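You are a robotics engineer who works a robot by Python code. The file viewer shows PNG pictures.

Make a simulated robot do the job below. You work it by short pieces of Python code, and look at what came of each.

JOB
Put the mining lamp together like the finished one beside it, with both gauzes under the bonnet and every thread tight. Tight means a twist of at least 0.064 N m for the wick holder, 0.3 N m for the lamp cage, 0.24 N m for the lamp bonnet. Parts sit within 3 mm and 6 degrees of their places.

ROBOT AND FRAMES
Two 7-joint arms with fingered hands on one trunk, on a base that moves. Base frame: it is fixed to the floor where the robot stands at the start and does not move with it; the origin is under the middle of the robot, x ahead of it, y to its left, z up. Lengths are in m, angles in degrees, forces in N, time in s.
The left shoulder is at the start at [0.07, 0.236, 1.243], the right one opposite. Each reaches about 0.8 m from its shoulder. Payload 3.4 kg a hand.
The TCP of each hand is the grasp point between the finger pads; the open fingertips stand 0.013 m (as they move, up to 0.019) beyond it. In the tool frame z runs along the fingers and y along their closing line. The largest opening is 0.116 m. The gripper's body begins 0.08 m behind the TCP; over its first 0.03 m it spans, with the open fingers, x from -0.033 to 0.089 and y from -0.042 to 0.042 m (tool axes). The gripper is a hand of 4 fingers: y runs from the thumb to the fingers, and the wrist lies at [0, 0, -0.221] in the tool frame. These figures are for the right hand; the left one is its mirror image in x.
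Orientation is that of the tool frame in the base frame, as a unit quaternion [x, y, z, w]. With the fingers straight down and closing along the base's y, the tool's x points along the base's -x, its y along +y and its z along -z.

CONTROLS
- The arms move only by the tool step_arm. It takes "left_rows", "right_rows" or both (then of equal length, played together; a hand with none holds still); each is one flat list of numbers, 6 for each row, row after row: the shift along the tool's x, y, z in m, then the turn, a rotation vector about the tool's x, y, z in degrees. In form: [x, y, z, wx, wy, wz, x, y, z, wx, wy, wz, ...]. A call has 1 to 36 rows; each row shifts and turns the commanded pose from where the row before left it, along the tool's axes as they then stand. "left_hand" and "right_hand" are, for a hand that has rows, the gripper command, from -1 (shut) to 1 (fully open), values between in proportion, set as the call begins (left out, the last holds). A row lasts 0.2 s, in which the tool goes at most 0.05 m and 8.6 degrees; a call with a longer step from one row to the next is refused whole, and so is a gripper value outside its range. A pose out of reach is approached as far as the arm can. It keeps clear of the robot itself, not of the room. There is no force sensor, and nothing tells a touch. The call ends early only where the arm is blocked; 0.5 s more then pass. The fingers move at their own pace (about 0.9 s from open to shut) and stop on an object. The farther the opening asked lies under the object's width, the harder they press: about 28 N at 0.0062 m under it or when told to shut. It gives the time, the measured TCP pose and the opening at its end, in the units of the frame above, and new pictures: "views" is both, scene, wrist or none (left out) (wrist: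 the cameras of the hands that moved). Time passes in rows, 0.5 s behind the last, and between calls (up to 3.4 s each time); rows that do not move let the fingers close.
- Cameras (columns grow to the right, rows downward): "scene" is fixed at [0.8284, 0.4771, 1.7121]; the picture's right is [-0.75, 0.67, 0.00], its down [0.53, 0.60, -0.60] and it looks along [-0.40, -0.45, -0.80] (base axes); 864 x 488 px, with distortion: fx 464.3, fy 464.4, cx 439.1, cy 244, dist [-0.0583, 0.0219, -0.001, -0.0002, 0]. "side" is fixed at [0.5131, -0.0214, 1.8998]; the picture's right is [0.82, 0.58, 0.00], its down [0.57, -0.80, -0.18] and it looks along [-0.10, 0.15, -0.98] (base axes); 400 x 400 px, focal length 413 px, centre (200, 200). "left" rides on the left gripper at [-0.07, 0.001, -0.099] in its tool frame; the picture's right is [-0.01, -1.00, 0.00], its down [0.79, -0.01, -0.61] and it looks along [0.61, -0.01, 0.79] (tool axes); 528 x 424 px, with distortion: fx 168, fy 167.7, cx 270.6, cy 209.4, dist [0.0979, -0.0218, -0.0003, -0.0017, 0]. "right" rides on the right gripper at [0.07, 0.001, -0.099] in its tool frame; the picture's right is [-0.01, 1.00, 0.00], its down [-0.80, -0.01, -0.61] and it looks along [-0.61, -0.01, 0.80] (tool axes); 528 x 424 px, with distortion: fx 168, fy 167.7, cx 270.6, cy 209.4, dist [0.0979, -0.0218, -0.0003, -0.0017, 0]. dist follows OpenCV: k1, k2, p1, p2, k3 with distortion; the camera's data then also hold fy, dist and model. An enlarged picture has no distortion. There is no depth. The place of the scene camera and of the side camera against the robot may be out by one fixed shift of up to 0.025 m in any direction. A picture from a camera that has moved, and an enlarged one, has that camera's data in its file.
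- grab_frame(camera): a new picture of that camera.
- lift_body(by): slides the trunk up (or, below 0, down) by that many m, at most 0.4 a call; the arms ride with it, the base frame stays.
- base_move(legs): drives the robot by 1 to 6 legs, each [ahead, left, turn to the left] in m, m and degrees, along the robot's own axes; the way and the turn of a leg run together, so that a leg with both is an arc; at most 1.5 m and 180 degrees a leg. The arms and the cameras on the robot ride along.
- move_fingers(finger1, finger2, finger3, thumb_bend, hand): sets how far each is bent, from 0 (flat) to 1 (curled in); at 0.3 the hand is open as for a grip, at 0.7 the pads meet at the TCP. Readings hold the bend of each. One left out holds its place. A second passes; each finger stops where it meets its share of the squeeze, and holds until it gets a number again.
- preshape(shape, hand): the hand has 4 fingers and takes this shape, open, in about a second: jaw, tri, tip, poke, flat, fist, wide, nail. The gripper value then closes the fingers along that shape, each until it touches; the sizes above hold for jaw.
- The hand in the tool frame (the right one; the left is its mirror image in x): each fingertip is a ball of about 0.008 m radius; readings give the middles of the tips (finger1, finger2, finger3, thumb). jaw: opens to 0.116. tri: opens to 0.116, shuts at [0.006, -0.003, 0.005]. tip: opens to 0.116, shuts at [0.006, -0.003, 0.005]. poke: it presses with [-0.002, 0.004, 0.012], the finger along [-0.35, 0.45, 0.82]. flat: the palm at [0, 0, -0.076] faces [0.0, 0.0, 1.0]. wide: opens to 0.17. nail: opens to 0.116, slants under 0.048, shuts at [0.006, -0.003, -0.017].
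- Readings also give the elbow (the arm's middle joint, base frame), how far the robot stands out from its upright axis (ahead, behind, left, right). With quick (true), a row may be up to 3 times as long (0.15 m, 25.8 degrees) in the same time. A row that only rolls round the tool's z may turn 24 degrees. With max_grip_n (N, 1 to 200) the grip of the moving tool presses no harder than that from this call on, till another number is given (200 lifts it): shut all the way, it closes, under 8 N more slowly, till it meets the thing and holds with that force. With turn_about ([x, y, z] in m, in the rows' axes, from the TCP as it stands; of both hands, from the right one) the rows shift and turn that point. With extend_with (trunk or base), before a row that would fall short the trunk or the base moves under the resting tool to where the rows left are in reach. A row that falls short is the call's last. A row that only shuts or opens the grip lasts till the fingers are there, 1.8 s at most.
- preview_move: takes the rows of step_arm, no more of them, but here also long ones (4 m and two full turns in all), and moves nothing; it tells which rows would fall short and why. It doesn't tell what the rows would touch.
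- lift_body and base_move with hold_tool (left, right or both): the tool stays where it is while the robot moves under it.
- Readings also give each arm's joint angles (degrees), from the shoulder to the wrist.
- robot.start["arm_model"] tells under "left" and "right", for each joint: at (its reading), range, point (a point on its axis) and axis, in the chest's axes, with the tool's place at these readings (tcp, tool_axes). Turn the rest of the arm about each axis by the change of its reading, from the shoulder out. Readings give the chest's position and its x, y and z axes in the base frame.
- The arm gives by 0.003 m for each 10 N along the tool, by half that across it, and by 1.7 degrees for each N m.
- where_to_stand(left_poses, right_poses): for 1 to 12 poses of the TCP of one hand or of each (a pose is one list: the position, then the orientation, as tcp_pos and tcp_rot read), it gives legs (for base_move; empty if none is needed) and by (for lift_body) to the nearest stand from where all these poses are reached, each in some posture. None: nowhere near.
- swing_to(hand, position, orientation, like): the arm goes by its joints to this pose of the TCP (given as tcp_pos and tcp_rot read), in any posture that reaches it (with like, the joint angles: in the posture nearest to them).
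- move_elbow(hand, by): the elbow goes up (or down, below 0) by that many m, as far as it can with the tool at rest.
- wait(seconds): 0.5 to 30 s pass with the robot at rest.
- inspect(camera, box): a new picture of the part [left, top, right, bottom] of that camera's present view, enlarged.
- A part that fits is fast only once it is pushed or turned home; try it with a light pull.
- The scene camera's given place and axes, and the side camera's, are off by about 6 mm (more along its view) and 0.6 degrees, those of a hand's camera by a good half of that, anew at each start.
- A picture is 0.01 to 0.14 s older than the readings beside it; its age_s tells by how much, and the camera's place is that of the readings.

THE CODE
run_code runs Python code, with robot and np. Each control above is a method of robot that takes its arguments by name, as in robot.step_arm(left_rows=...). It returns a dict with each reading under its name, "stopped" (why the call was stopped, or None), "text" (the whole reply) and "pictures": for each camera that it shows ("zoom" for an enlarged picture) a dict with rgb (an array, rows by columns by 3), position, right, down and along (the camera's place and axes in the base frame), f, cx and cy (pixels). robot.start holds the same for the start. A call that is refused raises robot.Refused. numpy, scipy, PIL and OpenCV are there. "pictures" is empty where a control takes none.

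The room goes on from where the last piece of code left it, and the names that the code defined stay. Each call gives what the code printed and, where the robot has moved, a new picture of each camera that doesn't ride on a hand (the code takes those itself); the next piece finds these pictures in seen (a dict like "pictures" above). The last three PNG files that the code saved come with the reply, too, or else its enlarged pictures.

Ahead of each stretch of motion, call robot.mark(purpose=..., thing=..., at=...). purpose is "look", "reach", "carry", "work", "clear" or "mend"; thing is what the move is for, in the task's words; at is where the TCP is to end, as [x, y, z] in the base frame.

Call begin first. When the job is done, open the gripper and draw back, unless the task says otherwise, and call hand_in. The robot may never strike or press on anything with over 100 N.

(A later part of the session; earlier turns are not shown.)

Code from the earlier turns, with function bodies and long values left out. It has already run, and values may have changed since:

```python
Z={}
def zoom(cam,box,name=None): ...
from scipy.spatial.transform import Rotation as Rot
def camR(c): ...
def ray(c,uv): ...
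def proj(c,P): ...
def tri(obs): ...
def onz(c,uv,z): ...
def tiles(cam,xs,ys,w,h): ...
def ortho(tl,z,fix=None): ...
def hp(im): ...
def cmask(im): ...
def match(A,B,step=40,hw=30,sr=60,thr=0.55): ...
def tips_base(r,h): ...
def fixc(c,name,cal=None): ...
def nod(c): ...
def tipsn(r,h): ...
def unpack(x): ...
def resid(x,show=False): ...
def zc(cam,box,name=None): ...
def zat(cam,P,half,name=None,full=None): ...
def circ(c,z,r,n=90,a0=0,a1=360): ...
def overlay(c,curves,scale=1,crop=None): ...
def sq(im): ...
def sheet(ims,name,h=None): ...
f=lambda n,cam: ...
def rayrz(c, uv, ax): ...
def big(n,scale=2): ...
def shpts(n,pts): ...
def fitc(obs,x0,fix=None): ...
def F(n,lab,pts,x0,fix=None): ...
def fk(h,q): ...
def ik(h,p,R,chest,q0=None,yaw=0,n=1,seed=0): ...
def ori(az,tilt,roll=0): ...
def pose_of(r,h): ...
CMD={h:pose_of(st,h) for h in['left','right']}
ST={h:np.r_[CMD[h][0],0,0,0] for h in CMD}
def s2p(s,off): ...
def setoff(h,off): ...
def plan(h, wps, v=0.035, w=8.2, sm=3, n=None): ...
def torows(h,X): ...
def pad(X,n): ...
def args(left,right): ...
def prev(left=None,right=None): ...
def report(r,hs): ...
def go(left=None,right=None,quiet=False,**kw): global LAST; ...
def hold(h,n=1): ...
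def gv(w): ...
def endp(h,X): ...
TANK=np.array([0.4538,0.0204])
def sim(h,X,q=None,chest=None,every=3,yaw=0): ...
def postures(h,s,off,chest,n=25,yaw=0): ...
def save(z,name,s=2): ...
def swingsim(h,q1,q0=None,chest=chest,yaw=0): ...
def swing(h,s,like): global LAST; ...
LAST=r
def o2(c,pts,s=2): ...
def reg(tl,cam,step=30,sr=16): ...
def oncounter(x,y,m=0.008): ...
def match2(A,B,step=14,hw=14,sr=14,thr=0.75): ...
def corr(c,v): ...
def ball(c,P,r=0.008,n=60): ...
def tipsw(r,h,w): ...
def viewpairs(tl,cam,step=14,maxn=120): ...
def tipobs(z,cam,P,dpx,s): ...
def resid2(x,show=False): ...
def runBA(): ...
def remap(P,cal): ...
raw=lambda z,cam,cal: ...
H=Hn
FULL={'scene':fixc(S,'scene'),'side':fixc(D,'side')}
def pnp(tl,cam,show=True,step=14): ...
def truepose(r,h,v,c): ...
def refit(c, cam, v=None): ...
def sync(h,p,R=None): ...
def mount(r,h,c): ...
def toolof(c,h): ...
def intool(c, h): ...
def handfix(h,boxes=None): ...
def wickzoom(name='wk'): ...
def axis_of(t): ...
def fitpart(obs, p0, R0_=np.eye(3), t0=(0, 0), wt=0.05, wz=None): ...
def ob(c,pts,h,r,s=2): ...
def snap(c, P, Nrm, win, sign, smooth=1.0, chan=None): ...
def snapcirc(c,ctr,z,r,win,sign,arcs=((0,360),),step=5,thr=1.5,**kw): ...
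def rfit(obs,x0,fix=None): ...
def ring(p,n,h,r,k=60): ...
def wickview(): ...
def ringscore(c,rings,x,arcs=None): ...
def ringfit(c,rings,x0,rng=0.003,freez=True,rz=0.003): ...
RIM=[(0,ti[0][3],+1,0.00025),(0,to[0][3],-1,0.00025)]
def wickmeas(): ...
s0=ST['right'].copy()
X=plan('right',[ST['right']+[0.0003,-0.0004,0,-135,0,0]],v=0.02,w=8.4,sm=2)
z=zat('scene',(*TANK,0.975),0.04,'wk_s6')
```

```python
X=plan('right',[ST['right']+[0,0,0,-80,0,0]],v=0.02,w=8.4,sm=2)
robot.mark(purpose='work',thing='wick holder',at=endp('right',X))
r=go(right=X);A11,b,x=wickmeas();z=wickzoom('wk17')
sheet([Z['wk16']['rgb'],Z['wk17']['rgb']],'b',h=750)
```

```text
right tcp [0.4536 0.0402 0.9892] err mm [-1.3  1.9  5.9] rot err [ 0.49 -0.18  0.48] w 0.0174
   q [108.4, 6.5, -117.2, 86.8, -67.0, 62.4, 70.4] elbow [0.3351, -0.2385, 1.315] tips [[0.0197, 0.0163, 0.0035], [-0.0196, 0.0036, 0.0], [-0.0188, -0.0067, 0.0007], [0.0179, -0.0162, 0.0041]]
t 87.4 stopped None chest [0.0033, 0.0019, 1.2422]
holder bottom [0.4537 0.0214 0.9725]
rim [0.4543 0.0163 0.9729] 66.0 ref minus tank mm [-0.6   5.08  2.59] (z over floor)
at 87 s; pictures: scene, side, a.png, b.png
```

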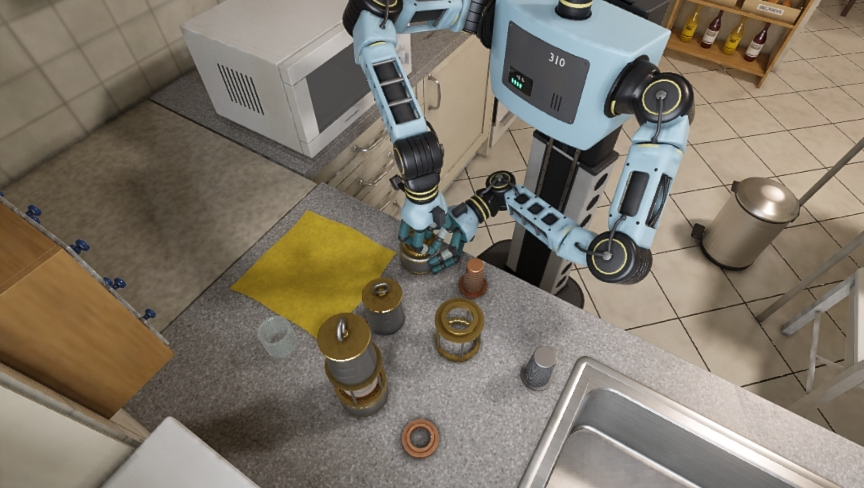

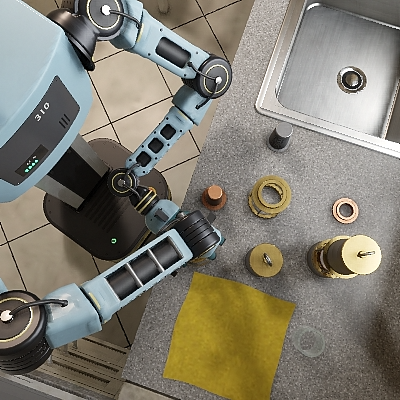

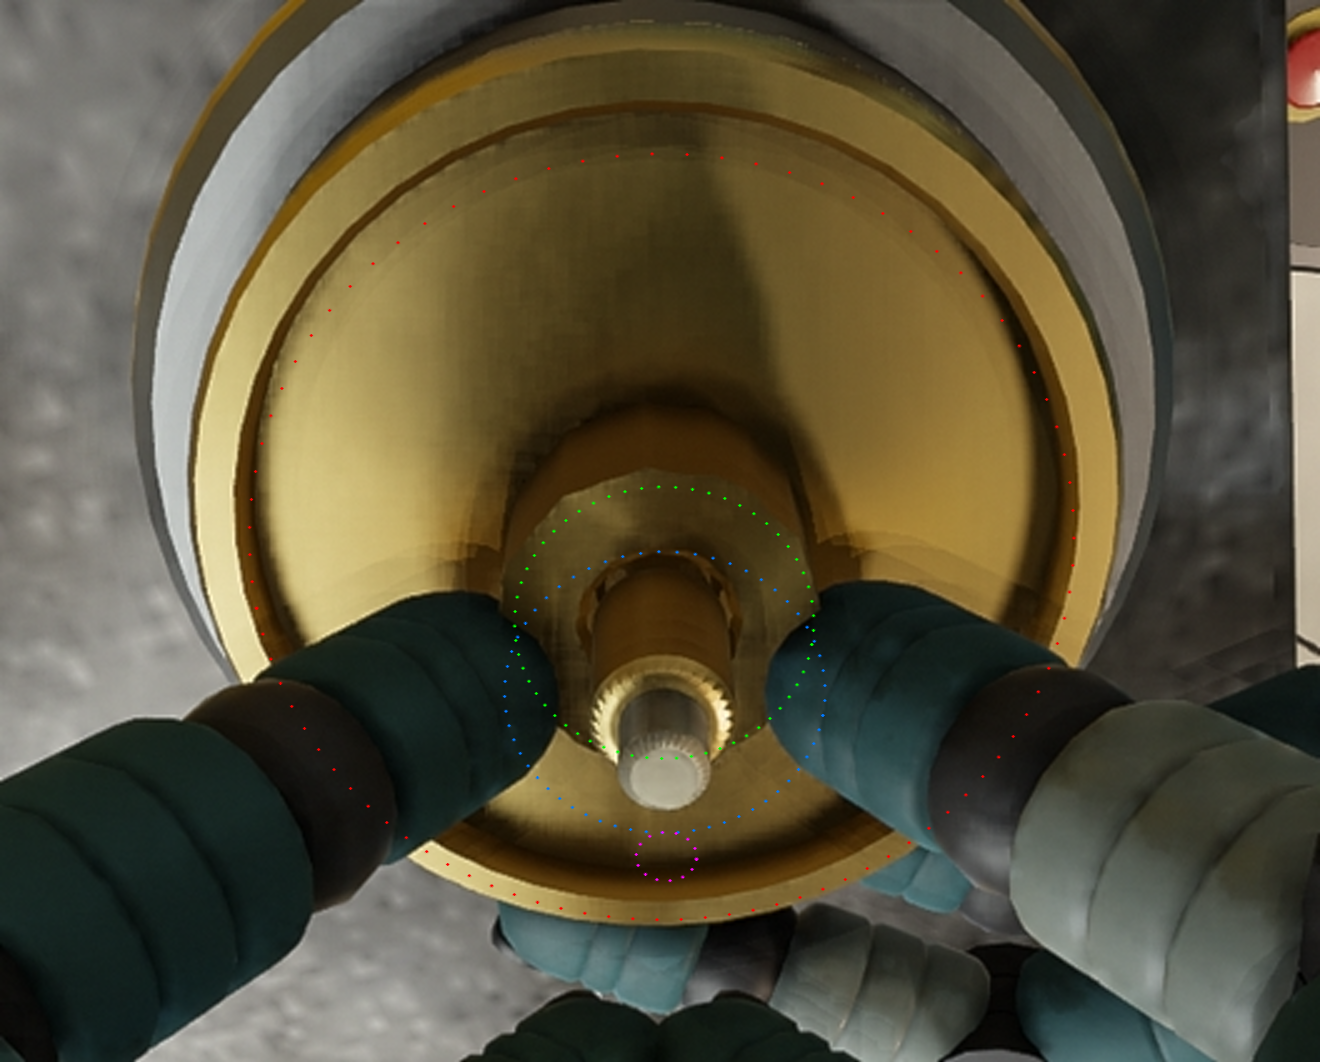

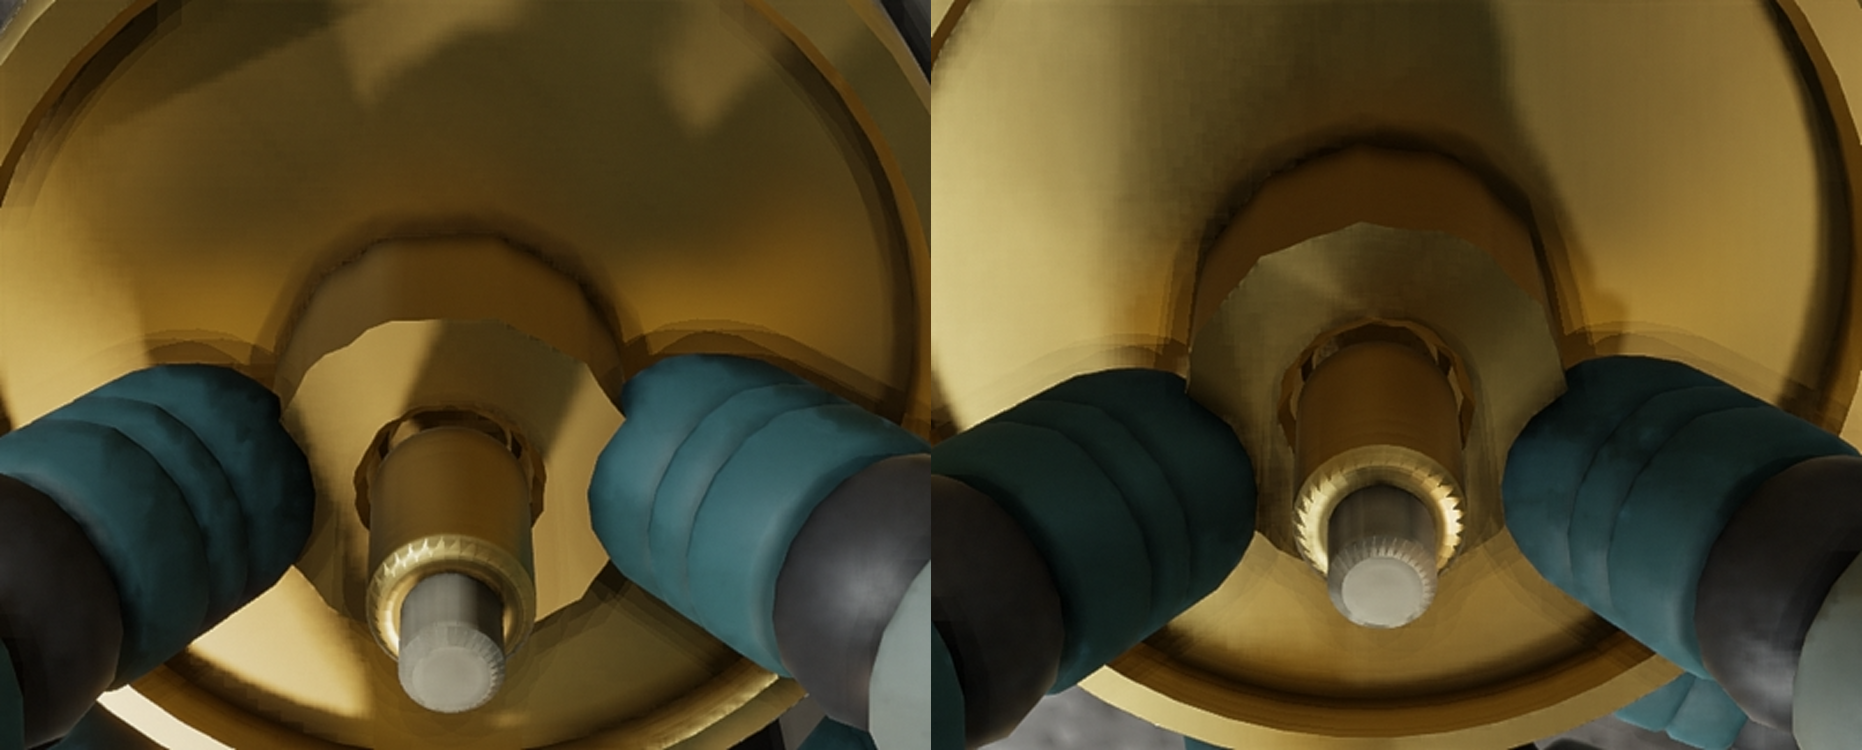

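```python
s0=ST['right'].copy()
X=plan('right',[(s0+[0,0,0.006,0,0,0],0.003),(s0+[0,0,0.045,0,0,0],0.02),[0.50,-0.10,1.10,125,0,0]],v=0.035)
robot.mark(purpose='clear',thing='wick holder',at=endp('right',X))
r=go(right=X,right_hand=gv(0.038),max_grip_n=200)
a=zat('scene',(*TANK,0.975),0.04,'tk_s');b=zat('side',(*TANK,0.975),0.05,'tk_d')
xs,_=ringfit(b,RIM,[*TANK,0.972],rng=0.004,freez=False);print(xs)
sheet([sq(overlay(a,[circ(xs,0.972,0.0356),circ(xs,0.9816,0.0121,30),circ(xs,1.0007,0.002,10)],2)),overlay(b,[circ(xs,0.972,0.0356),circ(xs,0.9816,0.0121,30)],2)],'a')
c=refit(Z['b1'],'right');U=np.array([0.955,0.296]);V=np.array([-0.296,0.955])
for zz in (0.05,0.12,0.2):
    P=np.vstack([onz(c,uv,zz) for _,uv in o2(c,[(520,267),(600,264),(640,250),(680,215),(710,160),(735,0)])]);print(zz,P[:,:2].round(3).tolist(),(P[:,:2]@U).round(3))
for zz in (0.08,0.12,0.16):
    P=np.vstack([onz(c,uv,zz) for _,uv in o2(c,[(690,388),(752,371),(1050,260)])]);print('door foot',zz,(P[:,:2]@U).round(3))
```

```text
right tcp [ 0.4887 -0.0861  1.1166] err mm [-0.1 -2.1  2.9] rot err [0.67 0.04 0.59] w 0.0376
   q [117.7, 26.0, -108.8, 89.4, -65.0, 84.4, 22.5] elbow [0.3017, -0.3303, 1.3535] tips [[0.0186, 0.0271, 0.0049], [-0.0196, 0.0272, 0.0053], [-0.019, -0.0272, 0.005], [0.0183, -0.0269, 0.0045]]
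t 91.9 stopped None chest [0.0033, -0.0001, 1.2429]
[0.4539 0.0186 0.972 ]
0.05 [[0.221, 0.012], [0.218, 0.126], [0.204, 0.181], [0.168, 0.231], [0.114, 0.262], [-0.025, 0.265]] [0.214 0.246 0.248 0.229 0.186 0.055]
0.12 [[0.223, 0.008], [0.221, 0.116], [0.208, 0.168], [0.174, 0.215], [0.122, 0.244], [-0.009, 0.247]] [0.216 0.246 0.248 0.229 0.189 0.065]
0.2 [[0.227, 0.003], [0.225, 0.104], [0.212, 0.152], [0.18, 0.197], [0.132, 0.224], [0.01, 0.227]] [0.217 0.245 0.248 0.23  0.193 0.076]
door foot 0.08 [0.43  0.437 0.434]
door foot 0.12 [0.424 0.431 0.428]
door foot 0.16 [0.418 0.425 0.421]
at 92 s; pictures: scene, side, a.png
```

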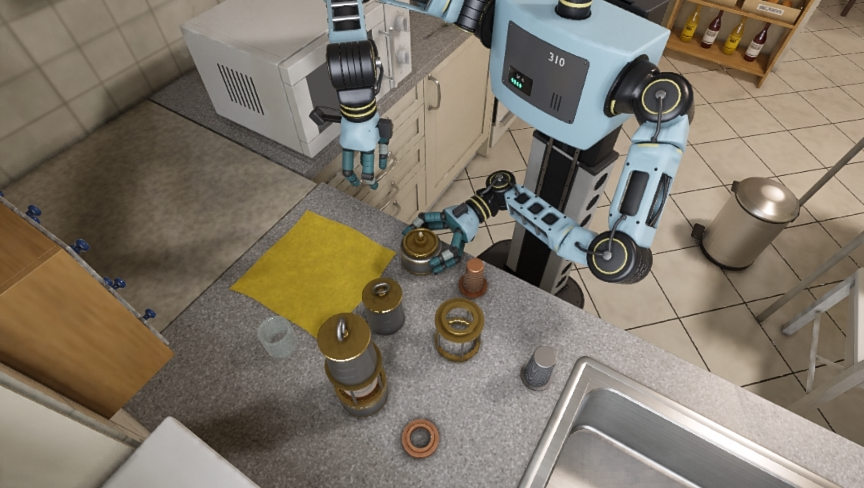

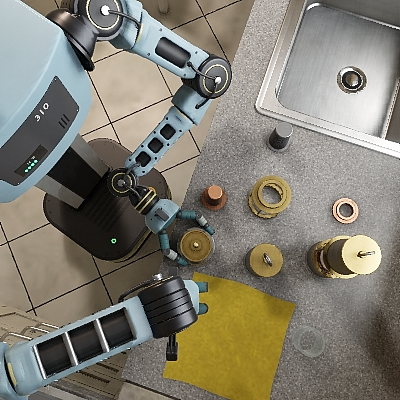

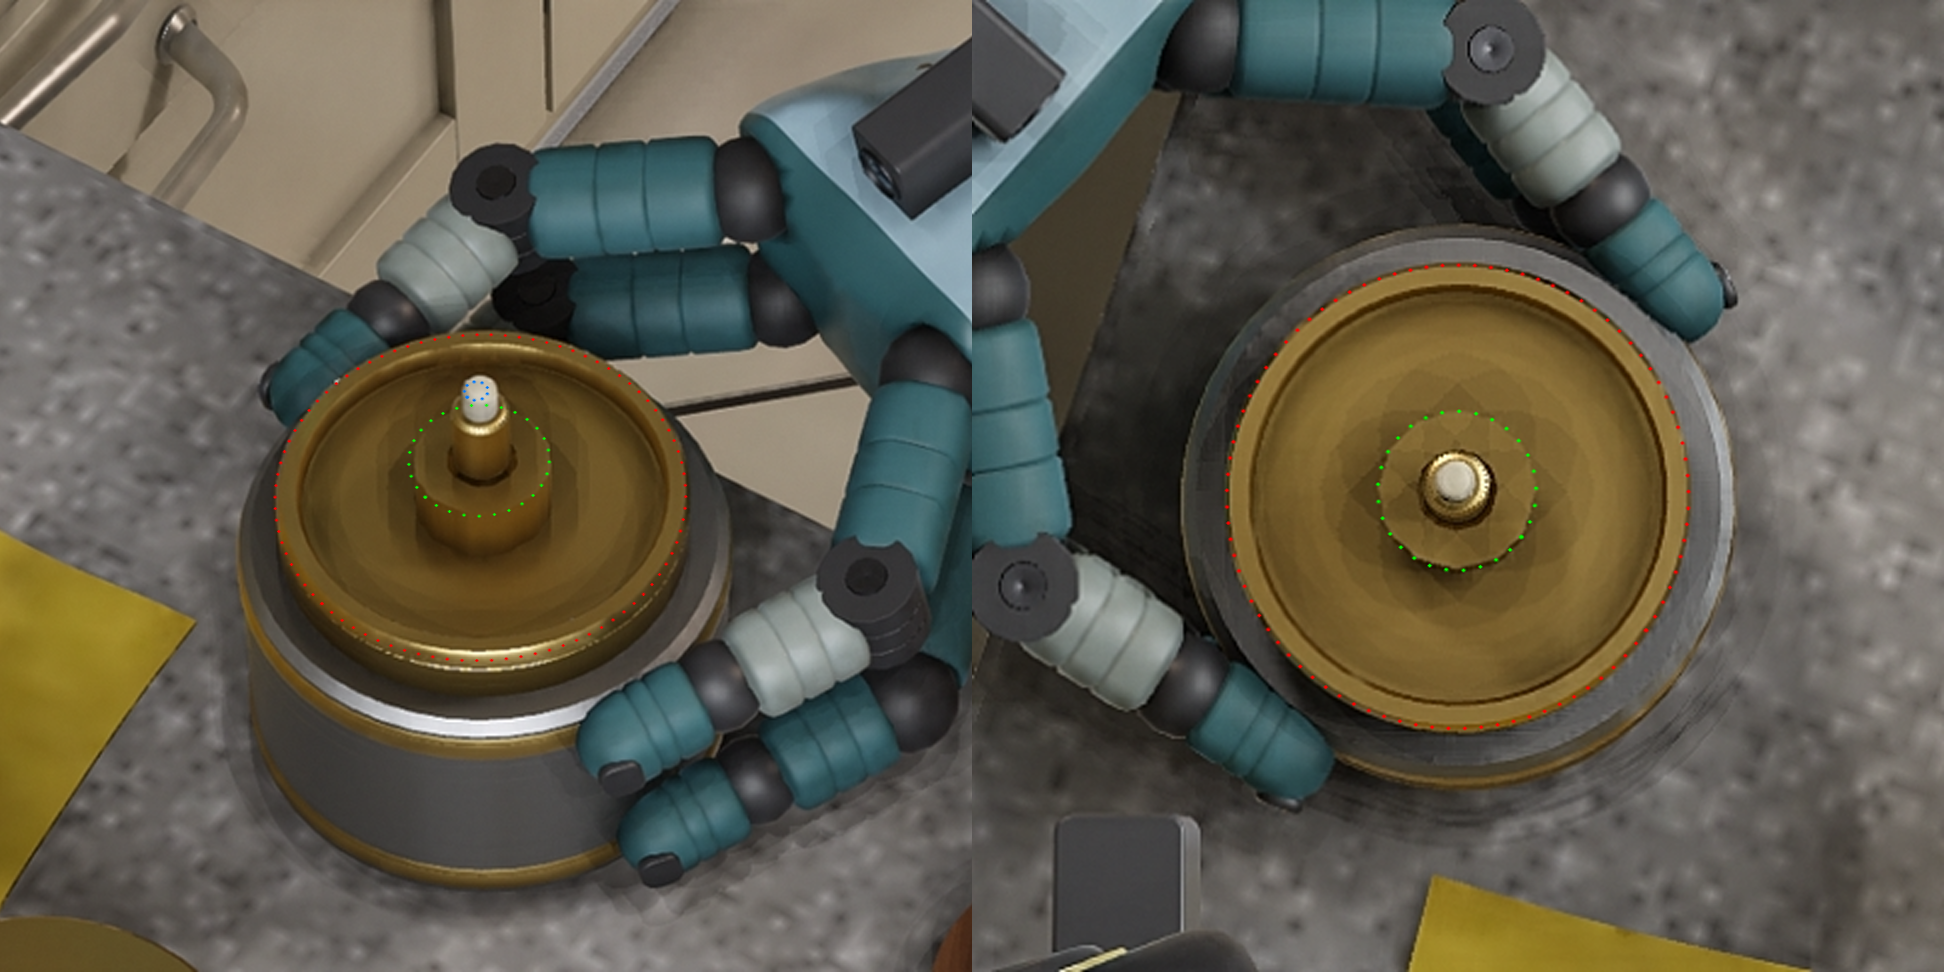

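```python
TANK=xs[:2].copy()
sl=ST['left'].copy();print(sl)
XL1=np.vstack([hold('left',1),plan('left',[(sl+[-0.004,0,0.05,0,0,0],0.02),[0.47,0.10,1.10,-5,50,180],[0.50,0.24,1.10,-5,15,180]],v=0.035)])
prev(XL1);q=sim('left',XL1)
sv=ST['left'].copy();ST['left']=XL1[-1]+[0.11,0,0,0,0,0];ch2=np.array(LAST['chest position'])+[0.11,0,0]
X2=plan('left',[[0.69,0.305,1.02,-5,0,180],[*WASH,0.92,-5,0,180]]);q=sim('left',X2,q,ch2)
ST['left']=X2[-1];X3=plan('left',[[0.68,0.305,1.06,-5,0,180],[0.47,0.04,1.06,-30,0,180],[*TANK,0.98,-30,0,180]]);q=sim('left',X3,q,ch2)
ST['left']=sv
```

```text
[  0.4539   0.0196   0.9388  -5.      78.     180.    ]
14 rows: every row is in reach
left fingertips at the last pose, as now bent (base frame): [[0.479, 0.195, 1.094], [0.515, 0.192, 1.104], [0.524, 0.285, 1.103], [0.488, 0.288, 1.095]]
0 0.0 [  46.   27. -103.  114.  -38.  -90.   10.] elb [0.252 0.334 1.061] wr [0.233 0.039 0.986]
3 0.0 [  49.   29. -101.  122.  -33.  -93.    5.] elb [0.258 0.342 1.073] wr [0.232 0.042 1.03 ]
6 0.0 [ 58.  39. -82. 139.   2. -95.  -9.] elb [0.267 0.387 1.124] wr [0.264 0.085 1.164]
9 0.0 [ 64.  50. -57. 134.  49. -96. -25.] elb [0.252 0.43  1.173] wr [0.337 0.156 1.276]
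12 0.0 [  68.   54.  -51.  113.   72. -102.  -45.] elb [0.243 0.443 1.193] wr [0.429 0.235 1.316]
13 0.0 [  69.   54.  -51.  110.   74. -104.  -48.] elb [0.245 0.442 1.195] wr [0.442 0.245 1.319]
0 0.0 [  69.   53.  -51.  107.   74. -104.  -50.] elb [0.357 0.44  1.194] wr [0.563 0.25  1.313]
3 0.0 [  71.   44.  -57.   80.   71. -103.  -66.] elb [0.386 0.41  1.188] wr [0.656 0.29  1.265]
6 0.0 [ 67.  37. -61.  62.  67. -94. -75.] elb [0.401 0.381 1.167] wr [0.695 0.303 1.179]
8 0.0 [ 65.  35. -62.  59.  66. -90. -77.] elb [0.402 0.373 1.156] wr [0.698 0.302 1.146]
0 0.0 [ 66.  36. -61.  61.  67. -92. -76.] elb [0.401 0.377 1.159] wr [0.697 0.302 1.157]
3 0.0 [  72.   40.  -59.   68.   70. -103.  -73.] elb [0.399 0.393 1.189] wr [0.685 0.304 1.245]
6 0.0 [  72.   43.  -57.   84.   74. -109.  -64.] elb [0.392 0.404 1.193] wr [0.644 0.26  1.286]
9 0.0 [  69.   41.  -57.  102.   78. -112.  -52.] elb [0.394 0.396 1.18 ] wr [0.582 0.182 1.286]
12 0.0 [  69.   33.  -59.  113.   80. -114.  -41.] elb [0.412 0.363 1.169] wr [0.521 0.104 1.286]
15 0.0 [  67.   23.  -65.  117.   77. -113.  -33.] elb [0.427 0.319 1.153] wr [0.469 0.038 1.265]
18 0.0 [  62.   22.  -72.  117.   69. -107.  -32.] elb [0.418 0.311 1.128] wr [0.454 0.019 1.206]
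at 92 s; pictures: scene, side
```

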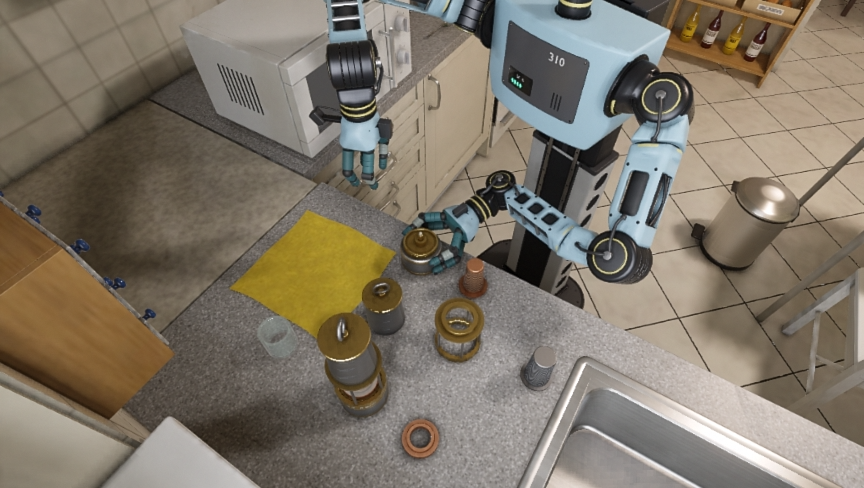

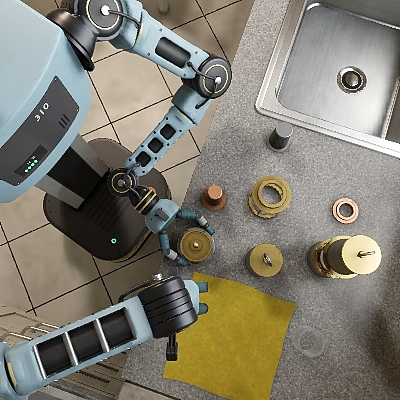

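```python
for uv in [(173,354),(0,193),(152,313),(170,417),(260,487),(103,487)]:
    print(uv,[(zz,(lambda P:(P[:2].round(2).tolist(),round(float(P[:2]@U),2),round(float(P[:2]@V),2)))(onz(FULL['scene'],uv,zz)[0])) for zz in(1.0,1.2,1.4,1.5)])
save(robot.grab_frame(camera='right')['pictures']['right'],'a')
save(Z['h0right'],'b')
```

```text
(173, 354) [(1.0, ([0.94, -0.06], 0.88, -0.33)), (1.2, ([0.9, 0.09], 0.89, -0.19)), (1.4, ([0.87, 0.23], 0.9, -0.04)), (1.5, ([0.85, 0.31], 0.91, 0.04))]
(0, 193) [(1.0, ([1.08, -0.69], 0.83, -0.97)), (1.2, ([1.01, -0.37], 0.85, -0.65)), (1.4, ([0.93, -0.05], 0.88, -0.32)), (1.5, ([0.9, 0.11], 0.89, -0.16))]
(152, 313) [(1.0, ([0.93, -0.16], 0.84, -0.43)), (1.2, ([0.9, 0.01], 0.86, -0.25)), (1.4, ([0.87, 0.19], 0.89, -0.08)), (1.5, ([0.85, 0.27], 0.9, 0.01))]
(170, 417) [(1.0, ([0.98, 0.04], 0.95, -0.25)), (1.2, ([0.94, 0.16], 0.94, -0.13)), (1.4, ([0.89, 0.28], 0.93, 0.0)), (1.5, ([0.87, 0.34], 0.93, 0.06))]
(260, 487) [(1.0, ([0.93, 0.22], 0.95, -0.06)), (1.2, ([0.9, 0.29], 0.94, 0.01)), (1.4, ([0.87, 0.36], 0.93, 0.09)), (1.5, ([0.85, 0.39], 0.93, 0.12))]
(103, 487) [(1.0, ([1.1, 0.07], 1.07, -0.26)), (1.2, ([1.02, 0.18], 1.03, -0.13)), (1.4, ([0.94, 0.29], 0.99, -0.0)), (1.5, ([0.91, 0.35], 0.97, 0.06))]
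at 92 s; pictures: a.png, b.png
```

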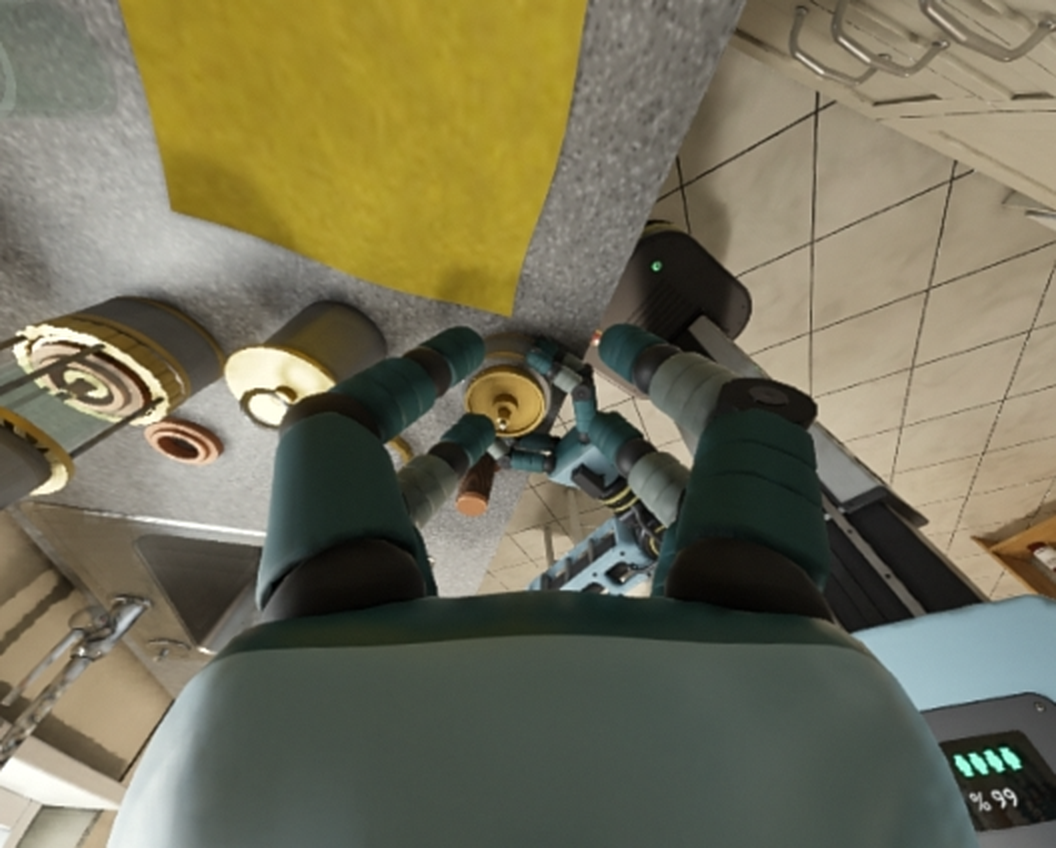

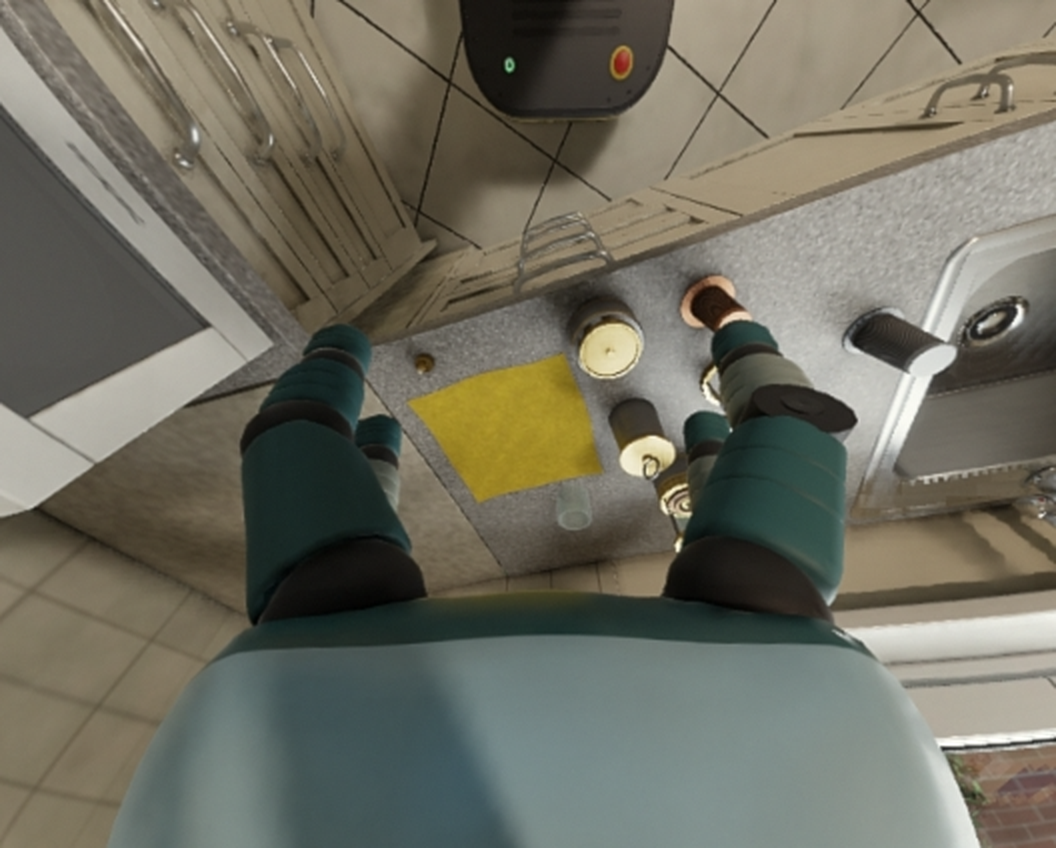

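```python
XL1=np.vstack([hold('left',1),plan('left',[(sl+[-0.003,0,0.075,0,-3,0],0.025),[0.475,0.11,1.11,-5,48,180],[0.49,0.29,1.09,-5,10,180]],v=0.04)])
robot.mark(purpose='clear',thing='lamp tank',at=endp('left',XL1))
r=go(XL1,left_hand=gv(0.104))
print(r['stands out'],r['robot x, y, heading'])
```

```text
left tcp [0.4897 0.2901 1.0943] err mm [ 0.6  0.  -0.6] rot err [-0.36  0.14  0.02] w 0.1043
   q [66.7, 59.8, -49.0, 107.3, 78.5, -104.5, -54.7] elbow [0.2205, 0.4593, 1.1985] tips [[-0.019, 0.0605, 0.0053], [0.0187, 0.0592, 0.0045], [0.019, -0.0604, 0.004], [-0.0175, -0.0607, 0.0051]]
t 97.0 stopped None chest [0.0029, 0.0007, 1.2436]
[0.555, 0.263, 0.538, 0.403] [0.0003, 0.0035, -0.2]
at 97 s; pictures: scene, side
```

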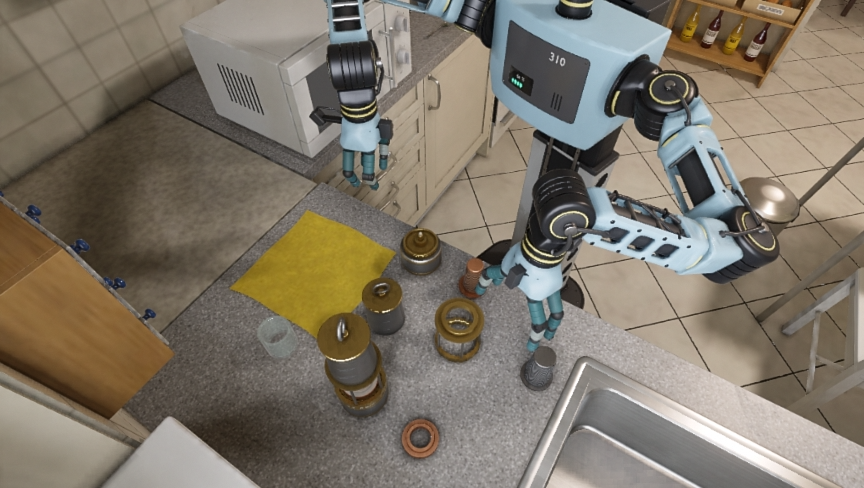

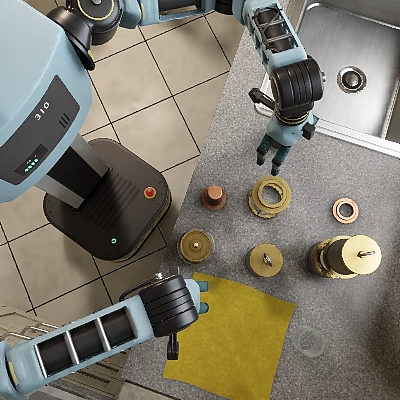

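```python
robot.mark(purpose='reach',thing='washer',at=[0.60,0.29,1.094])
r=robot.base_move(legs=[[0.11,0,0]]);LAST=r
print(r['stopped'],r['robot x, y, heading'],r['chest position'],r['chest axes'])
for h in('left','right'):
    p,R=pose_of(r,h);print(h,p,p-CMD[h][0],Rot.from_matrix(R@CMD[h][1].T).as_rotvec(degrees=True))
a=zat('scene',tips_base(r,'left').mean(0),0.09);b=zat('scene',tips_base(r,'right').mean(0),0.06)
sheet([overlay(a,[ball(a,P,n=20) for P in tips_base(r,'left')],1),overlay(b,[ball(b,P,n=20) for P in tips_base(r,'right')],1)],'a')
```

```text
None [0.1111, 0.0023, 0.2] [0.1142, 0.0015, 1.2436] [[1.0, -0.0007, -0.0022], [0.0007, 1.0, -0.0008], [0.0022, 0.0008, 1.0]]
left [0.6021 0.2885 1.0948] [ 0.113  -0.0016 -0.0001] [-0.3691  0.022   0.0185]
right [ 0.598  -0.0843  1.117 ] [ 0.1092 -0.0003  0.0033] [ 0.6143 -0.0613  0.5882]
at 99 s; pictures: scene, side, a.png
```

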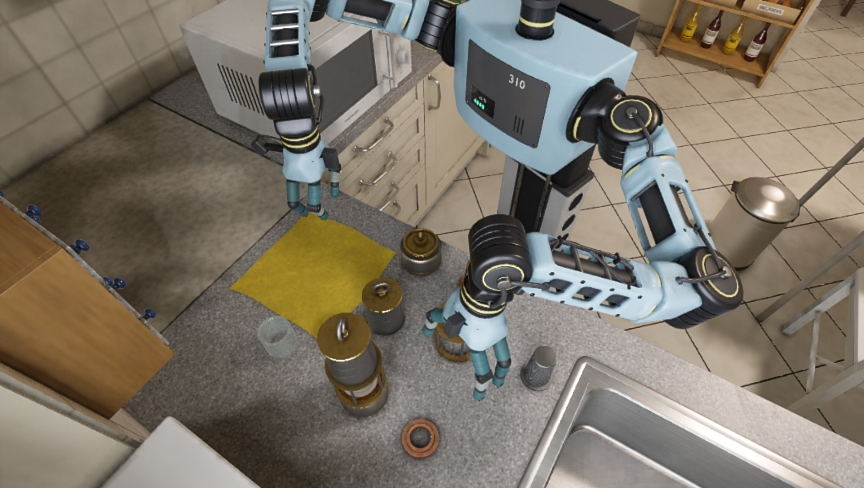

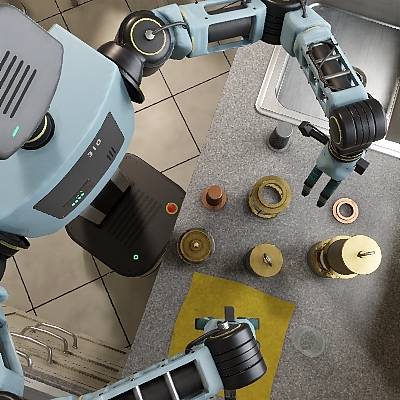

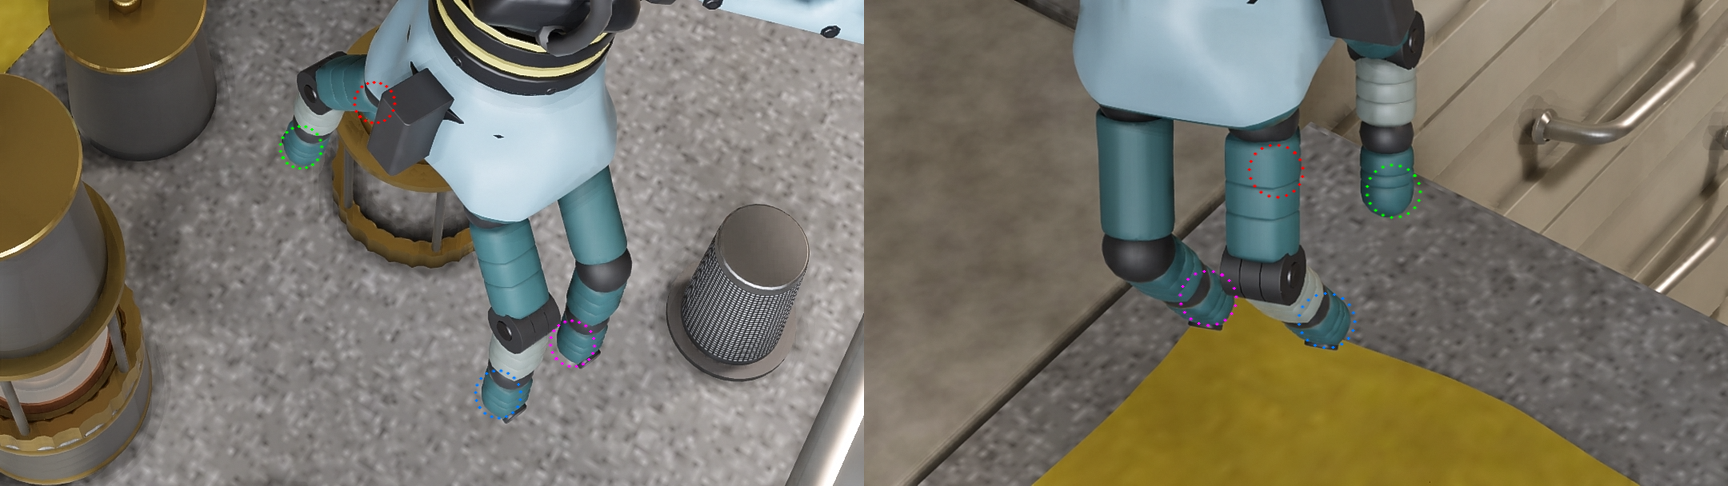

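```python
setoff('left',[0,0,0.005]);setoff('right',[0,0,0.005])
ST['right'][3:]=[20,0,-105]
for h in('left','right'): sync(h,*pose_of(LAST,h))
XL=plan('left',[[0.685,0.305,1.02,-10,0,180],([*WASH,0.945,-10,0,180],0.02)],v=0.03)
XR=plan('right',[[0.735,-0.024,1.04,20,30,-180],([GLASS[0]-0.012,GLASS[1]-0.0044,0.985,20,30,-180],0.02)],v=0.03)
prev(XL,XR);sim('left',XL);q=sim('right',XR)
sv=ST['right'].copy();ST['right']=XR[-1]
X=plan('right',[[*GLASS,0.9456,20,30,-180],[0.76,-0.02,1.06,22,30,-180],[0.60,-0.09,1.08,35,30,-180],[*TANK,1.08,50,30,-180],[*TANK,1.016,50,30,-180]]);sim('right',X,q);ST['right']=sv
```

```text
16 rows: every row is in reach
left fingertips at the last pose, as now bent (base frame): [[0.668, 0.248, 0.945], [0.705, 0.241, 0.945], [0.727, 0.36, 0.945], [0.69, 0.366, 0.945]]
right fingertips at the last pose, as now bent (base frame): [[0.797, -0.033, 0.994], [0.766, -0.044, 0.975], [0.747, 0.007, 0.975], [0.777, 0.018, 0.993]]
0 0.0 [  67.   57.  -50.  104.   77. -105.  -57.] elb [0.341 0.456 1.197] wr [0.574 0.293 1.307]
3 0.0 [  70.   46.  -57.   80.   72. -103.  -71.] elb [0.383 0.416 1.189] wr [0.656 0.302 1.263]
6 0.0 [ 69.  39. -60.  66.  68. -98. -79.] elb [0.401 0.389 1.177] wr [0.692 0.303 1.208]
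9 0.0 [ 67.  36. -61.  61.  67. -93. -80.] elb [0.403 0.379 1.165] wr [0.698 0.302 1.171]
0 0.0 [ 117.   25. -109.   89.  -66.   84.   21.] elb [ 0.416 -0.327  1.353] wr [ 0.599 -0.084  1.336]
3 0.0 [ 114.   24. -109.   87.  -73.   76.    3.] elb [ 0.424 -0.322  1.34 ] wr [ 0.606 -0.078  1.315]
6 0.0 [ 110.   22. -109.   85.  -82.   68.  -17.] elb [ 0.432 -0.314  1.326] wr [ 0.614 -0.072  1.287]
9 0.0 [ 107.   20. -111.   82.  -90.   58.  -35.] elb [ 0.44  -0.303  1.31 ] wr [ 0.623 -0.066  1.254]
12 0.0 [ 101.   15. -113.   74.  -95.   51.  -46.] elb [ 0.45  -0.28   1.286] wr [ 0.644 -0.057  1.212]
15 0.0 [  96.   10. -113.   64.  -94.   48.  -50.] elb [ 0.455 -0.256  1.261] wr [ 0.664 -0.05   1.181]
0 0.0 [  94.    9. -113.   61.  -94.   47.  -51.] elb [ 0.456 -0.251  1.254] wr [ 0.668 -0.048  1.17 ]
3 0.0 [  98.   11. -112.   65.  -93.   50.  -52.] elb [ 0.454 -0.263  1.27 ] wr [ 0.665 -0.054  1.201]
6 0.0 [ 107.   25. -110.   87.  -93.   55.  -50.] elb [ 0.432 -0.325  1.311] wr [ 0.616 -0.087  1.261]
9 0.0 [ 114.   43. -111.  114.  -96.   55.  -49.] elb [ 0.386 -0.402  1.322] wr [ 0.53  -0.138  1.273]
12 0.0 [ 117.   45. -109.  130.  -98.   56.  -42.] elb [ 0.376 -0.409  1.33 ] wr [ 0.455 -0.12   1.276]
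15 0.0 [ 116.   35. -107.  137. -102.   56.  -30.] elb [ 0.4   -0.37   1.342] wr [ 0.391 -0.075  1.266]
18 0.0 [ 109.   31. -112.  138. -117.   55.  -22.] elb [ 0.42  -0.352  1.316] wr [ 0.381 -0.068  1.212]
at 99 s; pictures: scene, side
```

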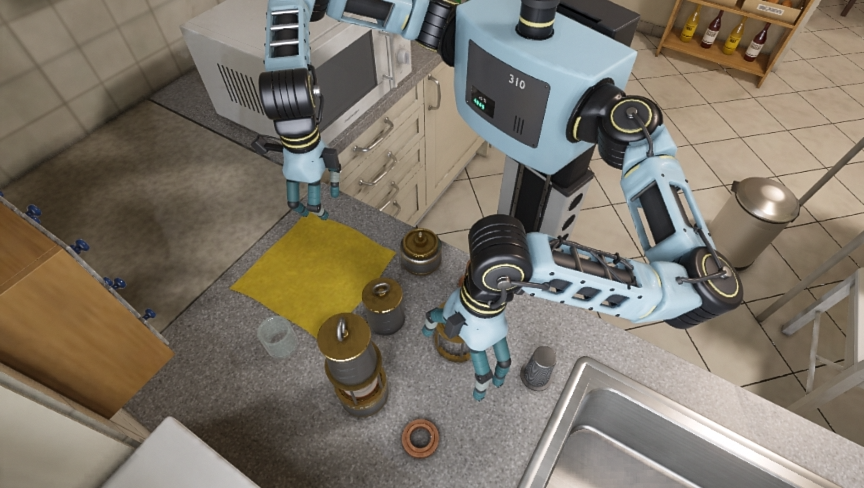

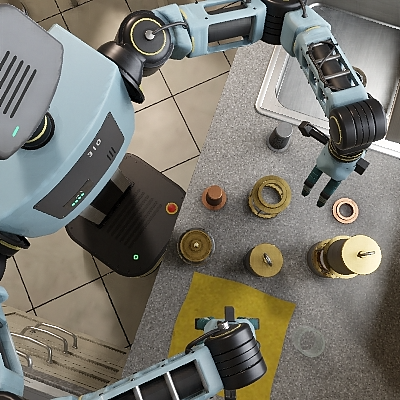

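```python
XL=plan('left',[[0.68,0.308,1.02,8,0,180],([*WASH,0.942,10,0,180],0.02)],v=0.03,n=len(XR))
robot.mark(purpose='reach',thing='washer (left hand), glass (right hand)',at=endp('left',XL))
r=go(XL,XR,left_hand=gv(0.066),right_hand=gv(0.072))
vL,pL,RL=handfix('left',[[130,20,220,92],[220,20,310,92],[310,20,400,92],[130,90,220,162],[310,90,400,162]])
a=corr(zat('left',(*WASH,0.92),0.05),vL);Z['wa']=a
save(overlay(a,[circ(WASH,0.919,0.031),circ(WASH,0.924,0.023),circ(WASH,0.924,0.0178),circ(WASH,H,0.031)],2),'a',1)
vR,pR,RR=handfix('right',[[130,20,220,92],[220,20,310,92],[310,20,400,92],[130,90,220,162],[310,90,400,162],[220,90,310,162]])
b=corr(zat('right',(*GLASS,0.945),0.06),vR);Z['gl']=b
save(overlay(b,[circ(GLASS,0.9677,0.03),circ(GLASS,0.9677,0.0253),circ(GLASS,H,0.03)],2),'b',1)
```

```text
left tcp [0.697  0.3024 0.9461] err mm [-0.9  0.3 -0.9] rot err [-0.14  0.33 -0.02] w 0.066
   q [65.0, 36.8, -58.5, 62.9, 65.2, -94.4, -60.3] elbow [0.3975, 0.3766, 1.1593] tips [[-0.0191, 0.0407, 0.0056], [0.0196, 0.0408, 0.005], [0.0181, -0.0408, 0.0053], [-0.0176, -0.0414, 0.0055]]
right tcp [ 0.7686 -0.0134  0.9885] err mm [ 0.3 -1.6 -0.8] rot err [-0.14  0.32 -0.11] w 0.0727
   q [95.8, 10.5, -112.3, 64.4, -94.9, 49.1, -49.6] elbow [0.4538, -0.2603, 1.2618] tips [[0.0194, 0.0442, 0.0049], [-0.0194, 0.0436, 0.0052], [-0.0194, -0.0438, 0.0053], [0.0187, -0.0438, 0.0051]]
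t 103.9 stopped None chest [0.1162, 0.0003, 1.2446]
pnp 191 dp mm [-0.32  0.09  0.44] dr deg [0.13 0.02 0.02] med res 0.06
left true ref [0.6974 0.3031 0.9419] cmd [  0.6979   0.3021   0.942   10.       0.     180.    ] rot [ 0.12  0.33 -0.07]
pnp 740 dp mm [1.2  0.29 0.43] dr deg [-0.03 -0.06  0.01] med res 0.06
right true ref [ 0.771  -0.0127  0.9842] cmd [   0.7706   -0.0109    0.985    20.       30.     -180.    ] rot [-0.34  0.25 -0.09]
at 104 s; pictures: scene, side, a.png, b.png
```

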